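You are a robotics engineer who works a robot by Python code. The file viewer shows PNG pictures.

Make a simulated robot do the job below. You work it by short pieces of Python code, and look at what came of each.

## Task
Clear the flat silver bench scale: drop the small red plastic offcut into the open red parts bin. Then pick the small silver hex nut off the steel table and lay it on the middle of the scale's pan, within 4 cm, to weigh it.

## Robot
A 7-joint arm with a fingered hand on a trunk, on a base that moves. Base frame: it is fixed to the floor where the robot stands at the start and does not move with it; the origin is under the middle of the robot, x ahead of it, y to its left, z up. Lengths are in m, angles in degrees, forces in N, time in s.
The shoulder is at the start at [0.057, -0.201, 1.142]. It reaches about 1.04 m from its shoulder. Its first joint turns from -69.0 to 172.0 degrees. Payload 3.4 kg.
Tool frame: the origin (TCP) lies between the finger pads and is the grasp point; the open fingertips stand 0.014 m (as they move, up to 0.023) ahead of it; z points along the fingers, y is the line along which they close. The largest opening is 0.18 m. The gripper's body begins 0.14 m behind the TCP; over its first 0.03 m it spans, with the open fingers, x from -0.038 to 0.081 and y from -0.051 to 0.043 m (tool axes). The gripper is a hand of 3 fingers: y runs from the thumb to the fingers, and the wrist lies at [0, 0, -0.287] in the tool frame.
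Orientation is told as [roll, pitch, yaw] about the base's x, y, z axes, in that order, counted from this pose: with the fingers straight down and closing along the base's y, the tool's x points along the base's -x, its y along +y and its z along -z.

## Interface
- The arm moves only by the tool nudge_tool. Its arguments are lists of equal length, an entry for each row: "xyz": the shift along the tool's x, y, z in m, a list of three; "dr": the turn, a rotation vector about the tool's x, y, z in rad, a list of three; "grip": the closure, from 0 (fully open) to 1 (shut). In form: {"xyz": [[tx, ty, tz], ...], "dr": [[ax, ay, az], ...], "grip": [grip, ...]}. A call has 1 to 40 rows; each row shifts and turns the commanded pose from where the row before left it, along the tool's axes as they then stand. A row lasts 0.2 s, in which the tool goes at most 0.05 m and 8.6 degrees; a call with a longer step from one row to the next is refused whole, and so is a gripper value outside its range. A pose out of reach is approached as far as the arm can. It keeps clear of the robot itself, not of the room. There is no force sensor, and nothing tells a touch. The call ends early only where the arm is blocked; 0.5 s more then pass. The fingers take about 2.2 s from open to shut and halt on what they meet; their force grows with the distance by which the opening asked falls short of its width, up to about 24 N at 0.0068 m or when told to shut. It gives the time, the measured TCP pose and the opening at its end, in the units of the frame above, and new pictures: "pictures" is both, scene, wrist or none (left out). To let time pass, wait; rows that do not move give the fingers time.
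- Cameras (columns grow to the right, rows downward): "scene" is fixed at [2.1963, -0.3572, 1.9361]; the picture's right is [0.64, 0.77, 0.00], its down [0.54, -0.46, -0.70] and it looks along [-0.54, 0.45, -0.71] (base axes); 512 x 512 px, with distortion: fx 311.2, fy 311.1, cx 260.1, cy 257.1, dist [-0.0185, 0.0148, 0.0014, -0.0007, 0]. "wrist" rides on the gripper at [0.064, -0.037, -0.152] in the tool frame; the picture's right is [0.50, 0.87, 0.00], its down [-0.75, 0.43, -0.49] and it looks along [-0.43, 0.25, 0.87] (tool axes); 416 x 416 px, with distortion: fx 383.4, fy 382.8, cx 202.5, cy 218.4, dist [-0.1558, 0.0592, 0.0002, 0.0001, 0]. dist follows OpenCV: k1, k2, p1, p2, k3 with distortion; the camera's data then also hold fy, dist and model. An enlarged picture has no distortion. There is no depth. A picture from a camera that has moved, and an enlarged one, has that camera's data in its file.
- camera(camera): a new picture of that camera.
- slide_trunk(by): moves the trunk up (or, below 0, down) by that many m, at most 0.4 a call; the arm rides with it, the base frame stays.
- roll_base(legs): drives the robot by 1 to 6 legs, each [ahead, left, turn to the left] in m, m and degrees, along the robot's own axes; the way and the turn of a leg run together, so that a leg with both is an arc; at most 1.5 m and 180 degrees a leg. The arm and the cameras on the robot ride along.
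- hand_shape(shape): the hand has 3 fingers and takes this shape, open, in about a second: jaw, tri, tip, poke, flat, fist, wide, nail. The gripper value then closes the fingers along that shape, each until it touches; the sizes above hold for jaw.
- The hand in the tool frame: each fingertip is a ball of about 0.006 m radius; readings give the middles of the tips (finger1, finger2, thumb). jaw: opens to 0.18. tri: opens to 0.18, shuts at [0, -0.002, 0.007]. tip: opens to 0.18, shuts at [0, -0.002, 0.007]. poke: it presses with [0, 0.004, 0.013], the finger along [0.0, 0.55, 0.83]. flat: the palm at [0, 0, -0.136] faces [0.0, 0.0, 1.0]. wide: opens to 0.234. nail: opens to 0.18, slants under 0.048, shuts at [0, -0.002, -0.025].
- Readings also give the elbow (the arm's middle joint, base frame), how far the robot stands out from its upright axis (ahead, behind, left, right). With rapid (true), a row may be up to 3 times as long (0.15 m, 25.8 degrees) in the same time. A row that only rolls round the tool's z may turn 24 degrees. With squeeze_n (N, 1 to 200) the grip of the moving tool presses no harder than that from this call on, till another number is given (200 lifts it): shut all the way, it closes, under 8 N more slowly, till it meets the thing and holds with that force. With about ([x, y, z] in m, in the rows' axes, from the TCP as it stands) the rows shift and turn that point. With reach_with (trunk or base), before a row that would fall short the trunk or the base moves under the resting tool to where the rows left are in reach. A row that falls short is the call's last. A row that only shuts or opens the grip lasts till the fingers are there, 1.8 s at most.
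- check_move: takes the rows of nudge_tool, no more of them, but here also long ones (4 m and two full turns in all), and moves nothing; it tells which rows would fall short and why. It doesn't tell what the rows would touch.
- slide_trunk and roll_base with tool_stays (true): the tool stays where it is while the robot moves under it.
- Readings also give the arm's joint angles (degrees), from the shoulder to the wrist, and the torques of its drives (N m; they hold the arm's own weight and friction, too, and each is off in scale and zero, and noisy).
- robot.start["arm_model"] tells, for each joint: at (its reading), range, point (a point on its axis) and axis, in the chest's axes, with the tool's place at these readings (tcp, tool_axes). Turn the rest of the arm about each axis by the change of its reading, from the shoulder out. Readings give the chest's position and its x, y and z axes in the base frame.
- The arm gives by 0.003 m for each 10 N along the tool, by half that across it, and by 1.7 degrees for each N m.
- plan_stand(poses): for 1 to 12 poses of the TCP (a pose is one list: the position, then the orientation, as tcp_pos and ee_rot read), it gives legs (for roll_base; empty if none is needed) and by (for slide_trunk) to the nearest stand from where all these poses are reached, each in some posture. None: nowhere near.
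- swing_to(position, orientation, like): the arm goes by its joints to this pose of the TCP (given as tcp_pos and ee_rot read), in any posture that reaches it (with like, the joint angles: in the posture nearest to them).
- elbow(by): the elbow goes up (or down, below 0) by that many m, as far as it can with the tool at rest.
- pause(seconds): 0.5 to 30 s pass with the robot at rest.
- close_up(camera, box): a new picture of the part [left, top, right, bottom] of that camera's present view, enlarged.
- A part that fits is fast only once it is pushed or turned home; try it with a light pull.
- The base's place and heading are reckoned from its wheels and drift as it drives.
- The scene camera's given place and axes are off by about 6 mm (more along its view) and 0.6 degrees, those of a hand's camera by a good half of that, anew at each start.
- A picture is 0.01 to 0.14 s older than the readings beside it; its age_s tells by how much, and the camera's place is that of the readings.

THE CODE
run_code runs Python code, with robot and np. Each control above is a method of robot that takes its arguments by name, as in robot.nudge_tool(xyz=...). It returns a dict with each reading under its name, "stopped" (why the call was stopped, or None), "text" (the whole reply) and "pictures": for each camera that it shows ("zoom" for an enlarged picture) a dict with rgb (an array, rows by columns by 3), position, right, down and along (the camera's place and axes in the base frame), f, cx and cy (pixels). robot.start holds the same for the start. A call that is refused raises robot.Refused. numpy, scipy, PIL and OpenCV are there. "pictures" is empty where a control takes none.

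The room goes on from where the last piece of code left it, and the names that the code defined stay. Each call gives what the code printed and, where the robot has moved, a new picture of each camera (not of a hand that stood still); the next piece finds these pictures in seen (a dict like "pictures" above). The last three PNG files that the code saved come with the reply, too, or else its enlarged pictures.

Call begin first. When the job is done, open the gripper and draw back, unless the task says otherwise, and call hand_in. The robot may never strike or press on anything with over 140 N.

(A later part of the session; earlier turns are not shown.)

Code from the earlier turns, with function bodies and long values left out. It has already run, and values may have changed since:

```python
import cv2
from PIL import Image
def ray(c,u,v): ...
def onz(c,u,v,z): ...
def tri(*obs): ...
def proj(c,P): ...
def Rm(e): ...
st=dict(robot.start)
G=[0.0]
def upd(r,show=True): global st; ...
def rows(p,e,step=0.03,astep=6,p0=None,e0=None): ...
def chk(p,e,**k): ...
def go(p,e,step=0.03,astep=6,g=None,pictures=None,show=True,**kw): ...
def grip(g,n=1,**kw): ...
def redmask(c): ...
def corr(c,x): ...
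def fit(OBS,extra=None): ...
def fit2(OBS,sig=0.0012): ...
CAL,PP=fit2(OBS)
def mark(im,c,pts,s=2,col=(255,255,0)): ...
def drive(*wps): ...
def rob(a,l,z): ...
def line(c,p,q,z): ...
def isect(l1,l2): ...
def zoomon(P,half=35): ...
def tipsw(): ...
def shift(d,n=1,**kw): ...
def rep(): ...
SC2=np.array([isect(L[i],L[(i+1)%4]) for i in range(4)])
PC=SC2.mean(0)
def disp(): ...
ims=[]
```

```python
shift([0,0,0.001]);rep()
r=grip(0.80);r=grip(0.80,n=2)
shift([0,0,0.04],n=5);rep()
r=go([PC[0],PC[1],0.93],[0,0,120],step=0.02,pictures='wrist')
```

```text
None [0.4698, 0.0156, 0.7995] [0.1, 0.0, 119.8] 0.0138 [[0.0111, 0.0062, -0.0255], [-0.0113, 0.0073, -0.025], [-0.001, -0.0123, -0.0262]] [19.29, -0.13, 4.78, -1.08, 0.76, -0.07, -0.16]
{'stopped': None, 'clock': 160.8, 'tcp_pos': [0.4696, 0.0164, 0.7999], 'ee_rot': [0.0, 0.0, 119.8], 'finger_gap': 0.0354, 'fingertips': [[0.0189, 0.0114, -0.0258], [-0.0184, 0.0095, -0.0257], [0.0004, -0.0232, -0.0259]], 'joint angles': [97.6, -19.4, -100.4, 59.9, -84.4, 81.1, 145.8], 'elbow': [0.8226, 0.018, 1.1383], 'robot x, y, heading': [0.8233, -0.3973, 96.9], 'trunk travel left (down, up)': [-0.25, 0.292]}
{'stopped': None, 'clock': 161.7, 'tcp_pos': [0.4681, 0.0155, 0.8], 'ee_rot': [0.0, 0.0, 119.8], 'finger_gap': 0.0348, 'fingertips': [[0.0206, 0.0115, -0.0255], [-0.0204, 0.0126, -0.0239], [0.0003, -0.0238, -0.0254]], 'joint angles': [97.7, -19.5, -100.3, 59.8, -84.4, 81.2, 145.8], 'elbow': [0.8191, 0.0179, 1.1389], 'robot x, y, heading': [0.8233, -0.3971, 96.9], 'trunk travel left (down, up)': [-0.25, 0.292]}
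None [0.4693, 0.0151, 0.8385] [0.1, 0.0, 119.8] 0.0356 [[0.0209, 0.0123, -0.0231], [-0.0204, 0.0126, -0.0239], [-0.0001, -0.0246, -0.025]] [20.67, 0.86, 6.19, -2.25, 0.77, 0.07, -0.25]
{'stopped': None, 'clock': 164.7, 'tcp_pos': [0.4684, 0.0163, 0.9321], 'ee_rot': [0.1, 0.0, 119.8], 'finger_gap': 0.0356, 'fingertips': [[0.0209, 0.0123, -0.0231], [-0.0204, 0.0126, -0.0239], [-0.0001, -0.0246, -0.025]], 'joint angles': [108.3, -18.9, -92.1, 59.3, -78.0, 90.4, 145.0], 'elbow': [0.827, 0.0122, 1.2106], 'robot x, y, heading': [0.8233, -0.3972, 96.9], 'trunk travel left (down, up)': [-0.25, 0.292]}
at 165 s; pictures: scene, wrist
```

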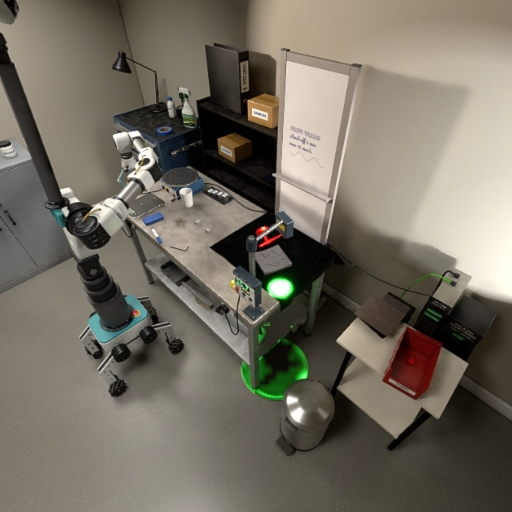

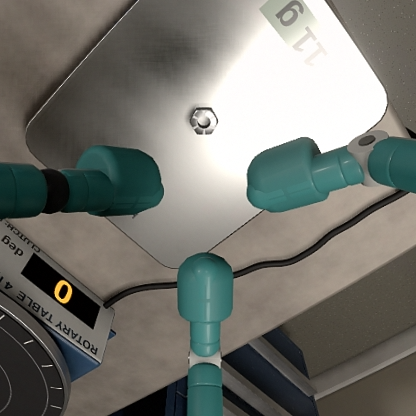

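```python
r=go([0.50,-0.01,1.0],[0,0,120],step=0.025)
r=upd(robot.hand_shape(shape='jaw'));G[0]=0
r=grip(0.0,pictures='wrist')
F1=corr(r['pictures']['wrist'],CAL)
im=cv2.resize(F1['rgb'],None,fx=2,fy=2,interpolation=cv2.INTER_CUBIC).copy()
for c in SC2:
    q=proj(F1,[*c,0.8215])*2;cv2.circle(im,(int(q[0]),int(q[1])),3,(255,0,0),-1)
for a in np.linspace(0,6.28,60):
    q=proj(F1,[PC[0]+0.04*np.cos(a),PC[1]+0.04*np.sin(a),0.8215])*2;cv2.circle(im,(int(q[0]),int(q[1])),1,(0,0,255),-1)
Image.fromarray(im).save('ov.png')
```

```text
{'stopped': None, 'clock': 166.2, 'tcp_pos': [0.5015, -0.0107, 0.9986], 'ee_rot': [-0.3, -0.1, 120.4], 'finger_gap': 0.0356, 'fingertips': [[0.0209, 0.0123, -0.0231], [-0.0204, 0.0126, -0.0239], [-0.0001, -0.0246, -0.025]], 'joint angles': [114.2, -14.4, -87.4, 67.7, -74.5, 94.8, 149.6], 'elbow': [0.853, 0.0196, 1.252], 'robot x, y, heading': [0.8233, -0.3972, 96.9], 'trunk travel left (down, up)': [-0.25, 0.292]}
{'stopped': None, 'clock': 167.1, 'tcp_pos': [0.5012, -0.0105, 0.9989], 'ee_rot': [-0.4, -0.3, 120.3], 'finger_gap': 0.1769, 'fingertips': [[0.0833, 0.0485, 0.0077], [-0.0826, 0.0482, 0.0076], [0.0, -0.091, 0.0075]], 'joint angles': [114.2, -14.5, -87.4, 67.6, -74.5, 94.8, 149.5], 'elbow': [0.853, 0.0196, 1.252], 'robot x, y, heading': [0.8233, -0.3972, 96.9], 'trunk travel left (down, up)': [-0.25, 0.292]}
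{'stopped': None, 'clock': 167.4, 'tcp_pos': [0.5011, -0.0105, 0.9989], 'ee_rot': [-0.4, -0.3, 120.3], 'finger_gap': 0.1797, 'fingertips': [[0.0833, 0.0485, 0.0077], [-0.0837, 0.0477, 0.0083], [-0.0004, -0.0957, 0.0071]], 'joint angles': [114.2, -14.5, -87.4, 67.6, -74.5, 94.8, 149.5], 'elbow': [0.853, 0.0196, 1.252], 'robot x, y, heading': [0.8233, -0.3972, 96.9], 'trunk travel left (down, up)': [-0.25, 0.292]}
at 167 s; pictures: scene, wrist, ov.png
```

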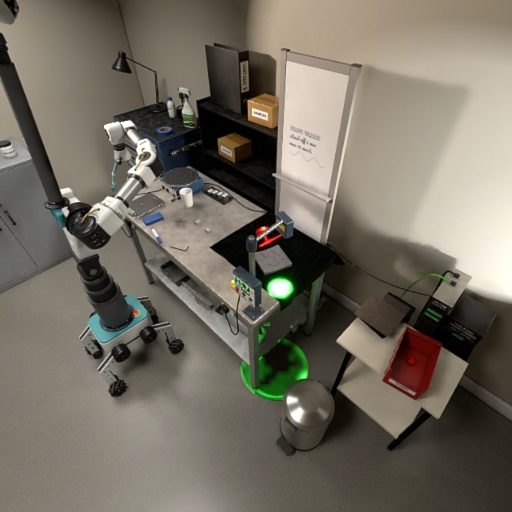

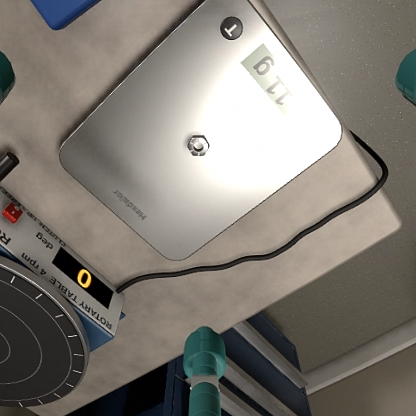

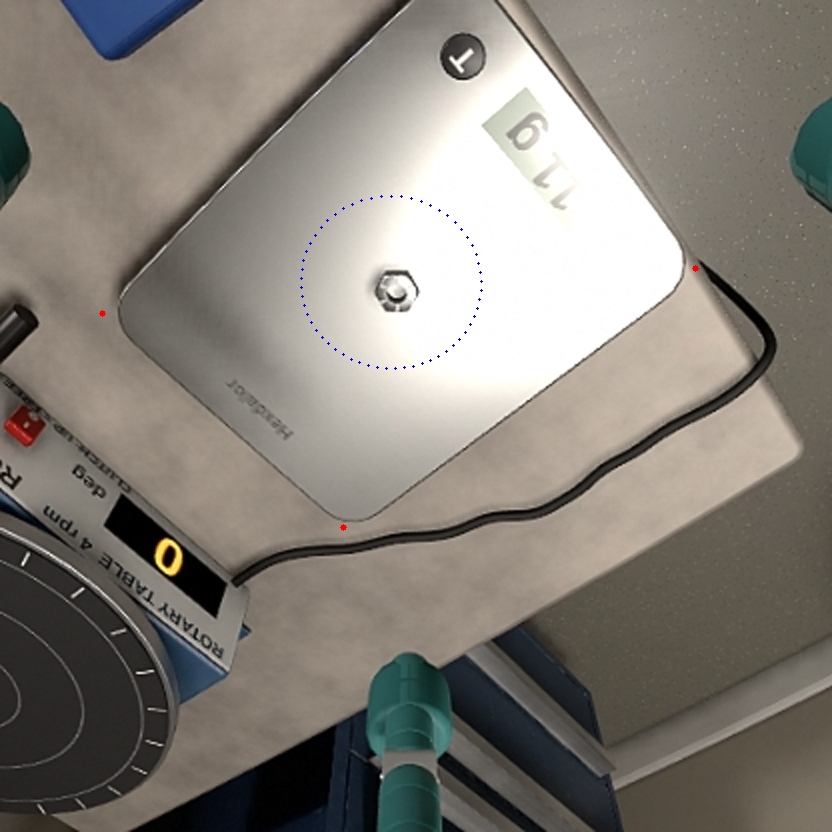

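```python
nn=onz(F1,198.7,146.5,0.829);print('nut offset',np.linalg.norm(nn[:2]-PC))
r=go([0.62,0.0,1.03],[0,0,130],step=0.025,show=False)
r=upd(robot.roll_base(legs=[[-0.38,0,0]]))
e1=robot.close_up(camera='scene',box=[100,150,260,310])
e2=robot.close_up(camera='scene',box=[320,270,500,450])
e3=robot.close_up(camera='scene',box=[115,180,200,265])
```

```text
nut offset 0.0029931313994279543
{'stopped': None, 'clock': 171.8, 'tcp_pos': [0.6685, -0.3792, 1.031], 'ee_rot': [0.2, 0.0, 129.6], 'finger_gap': 0.1797, 'fingertips': [[0.0833, 0.0485, 0.0077], [-0.0837, 0.0477, 0.0083], [-0.0004, -0.0957, 0.0071]], 'joint angles': [114.6, 3.6, -83.7, 87.9, -72.6, 97.6, 143.2], 'elbow': [1.0174, -0.3291, 1.2645], 'robot x, y, heading': [0.8705, -0.7705, 96.5], 'trunk travel left (down, up)': [-0.251, 0.292]}
at 172 s; pictures: scene, wrist, 216_zoom.png, 217_zoom.png, 218_zoom.png
```

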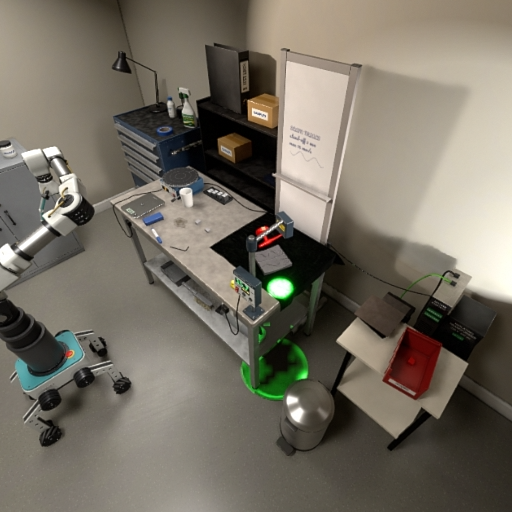

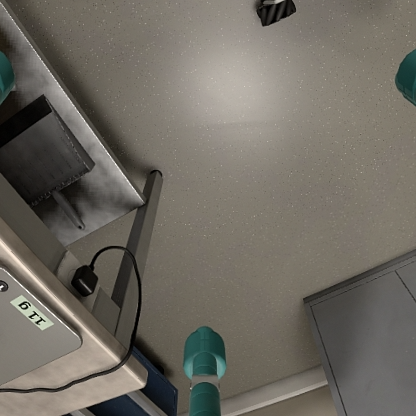

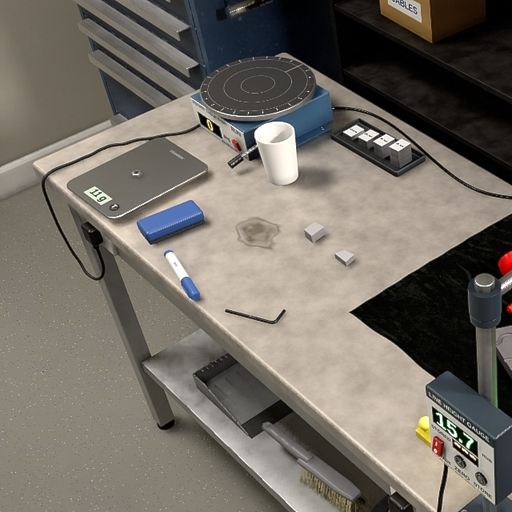

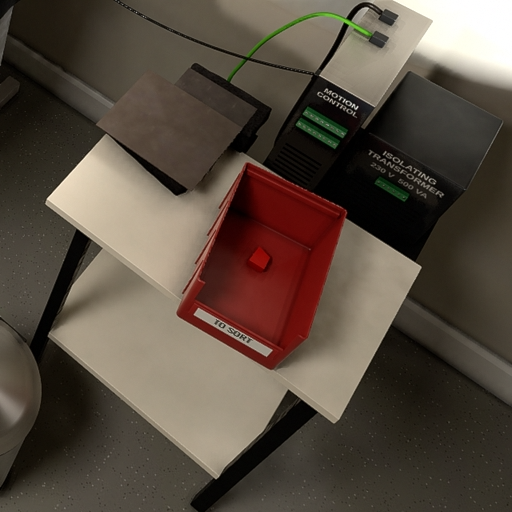

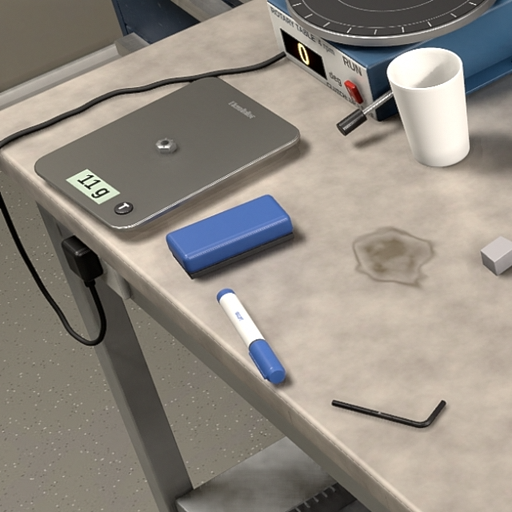

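Request:
hand_in()

```text
Handed in.
```

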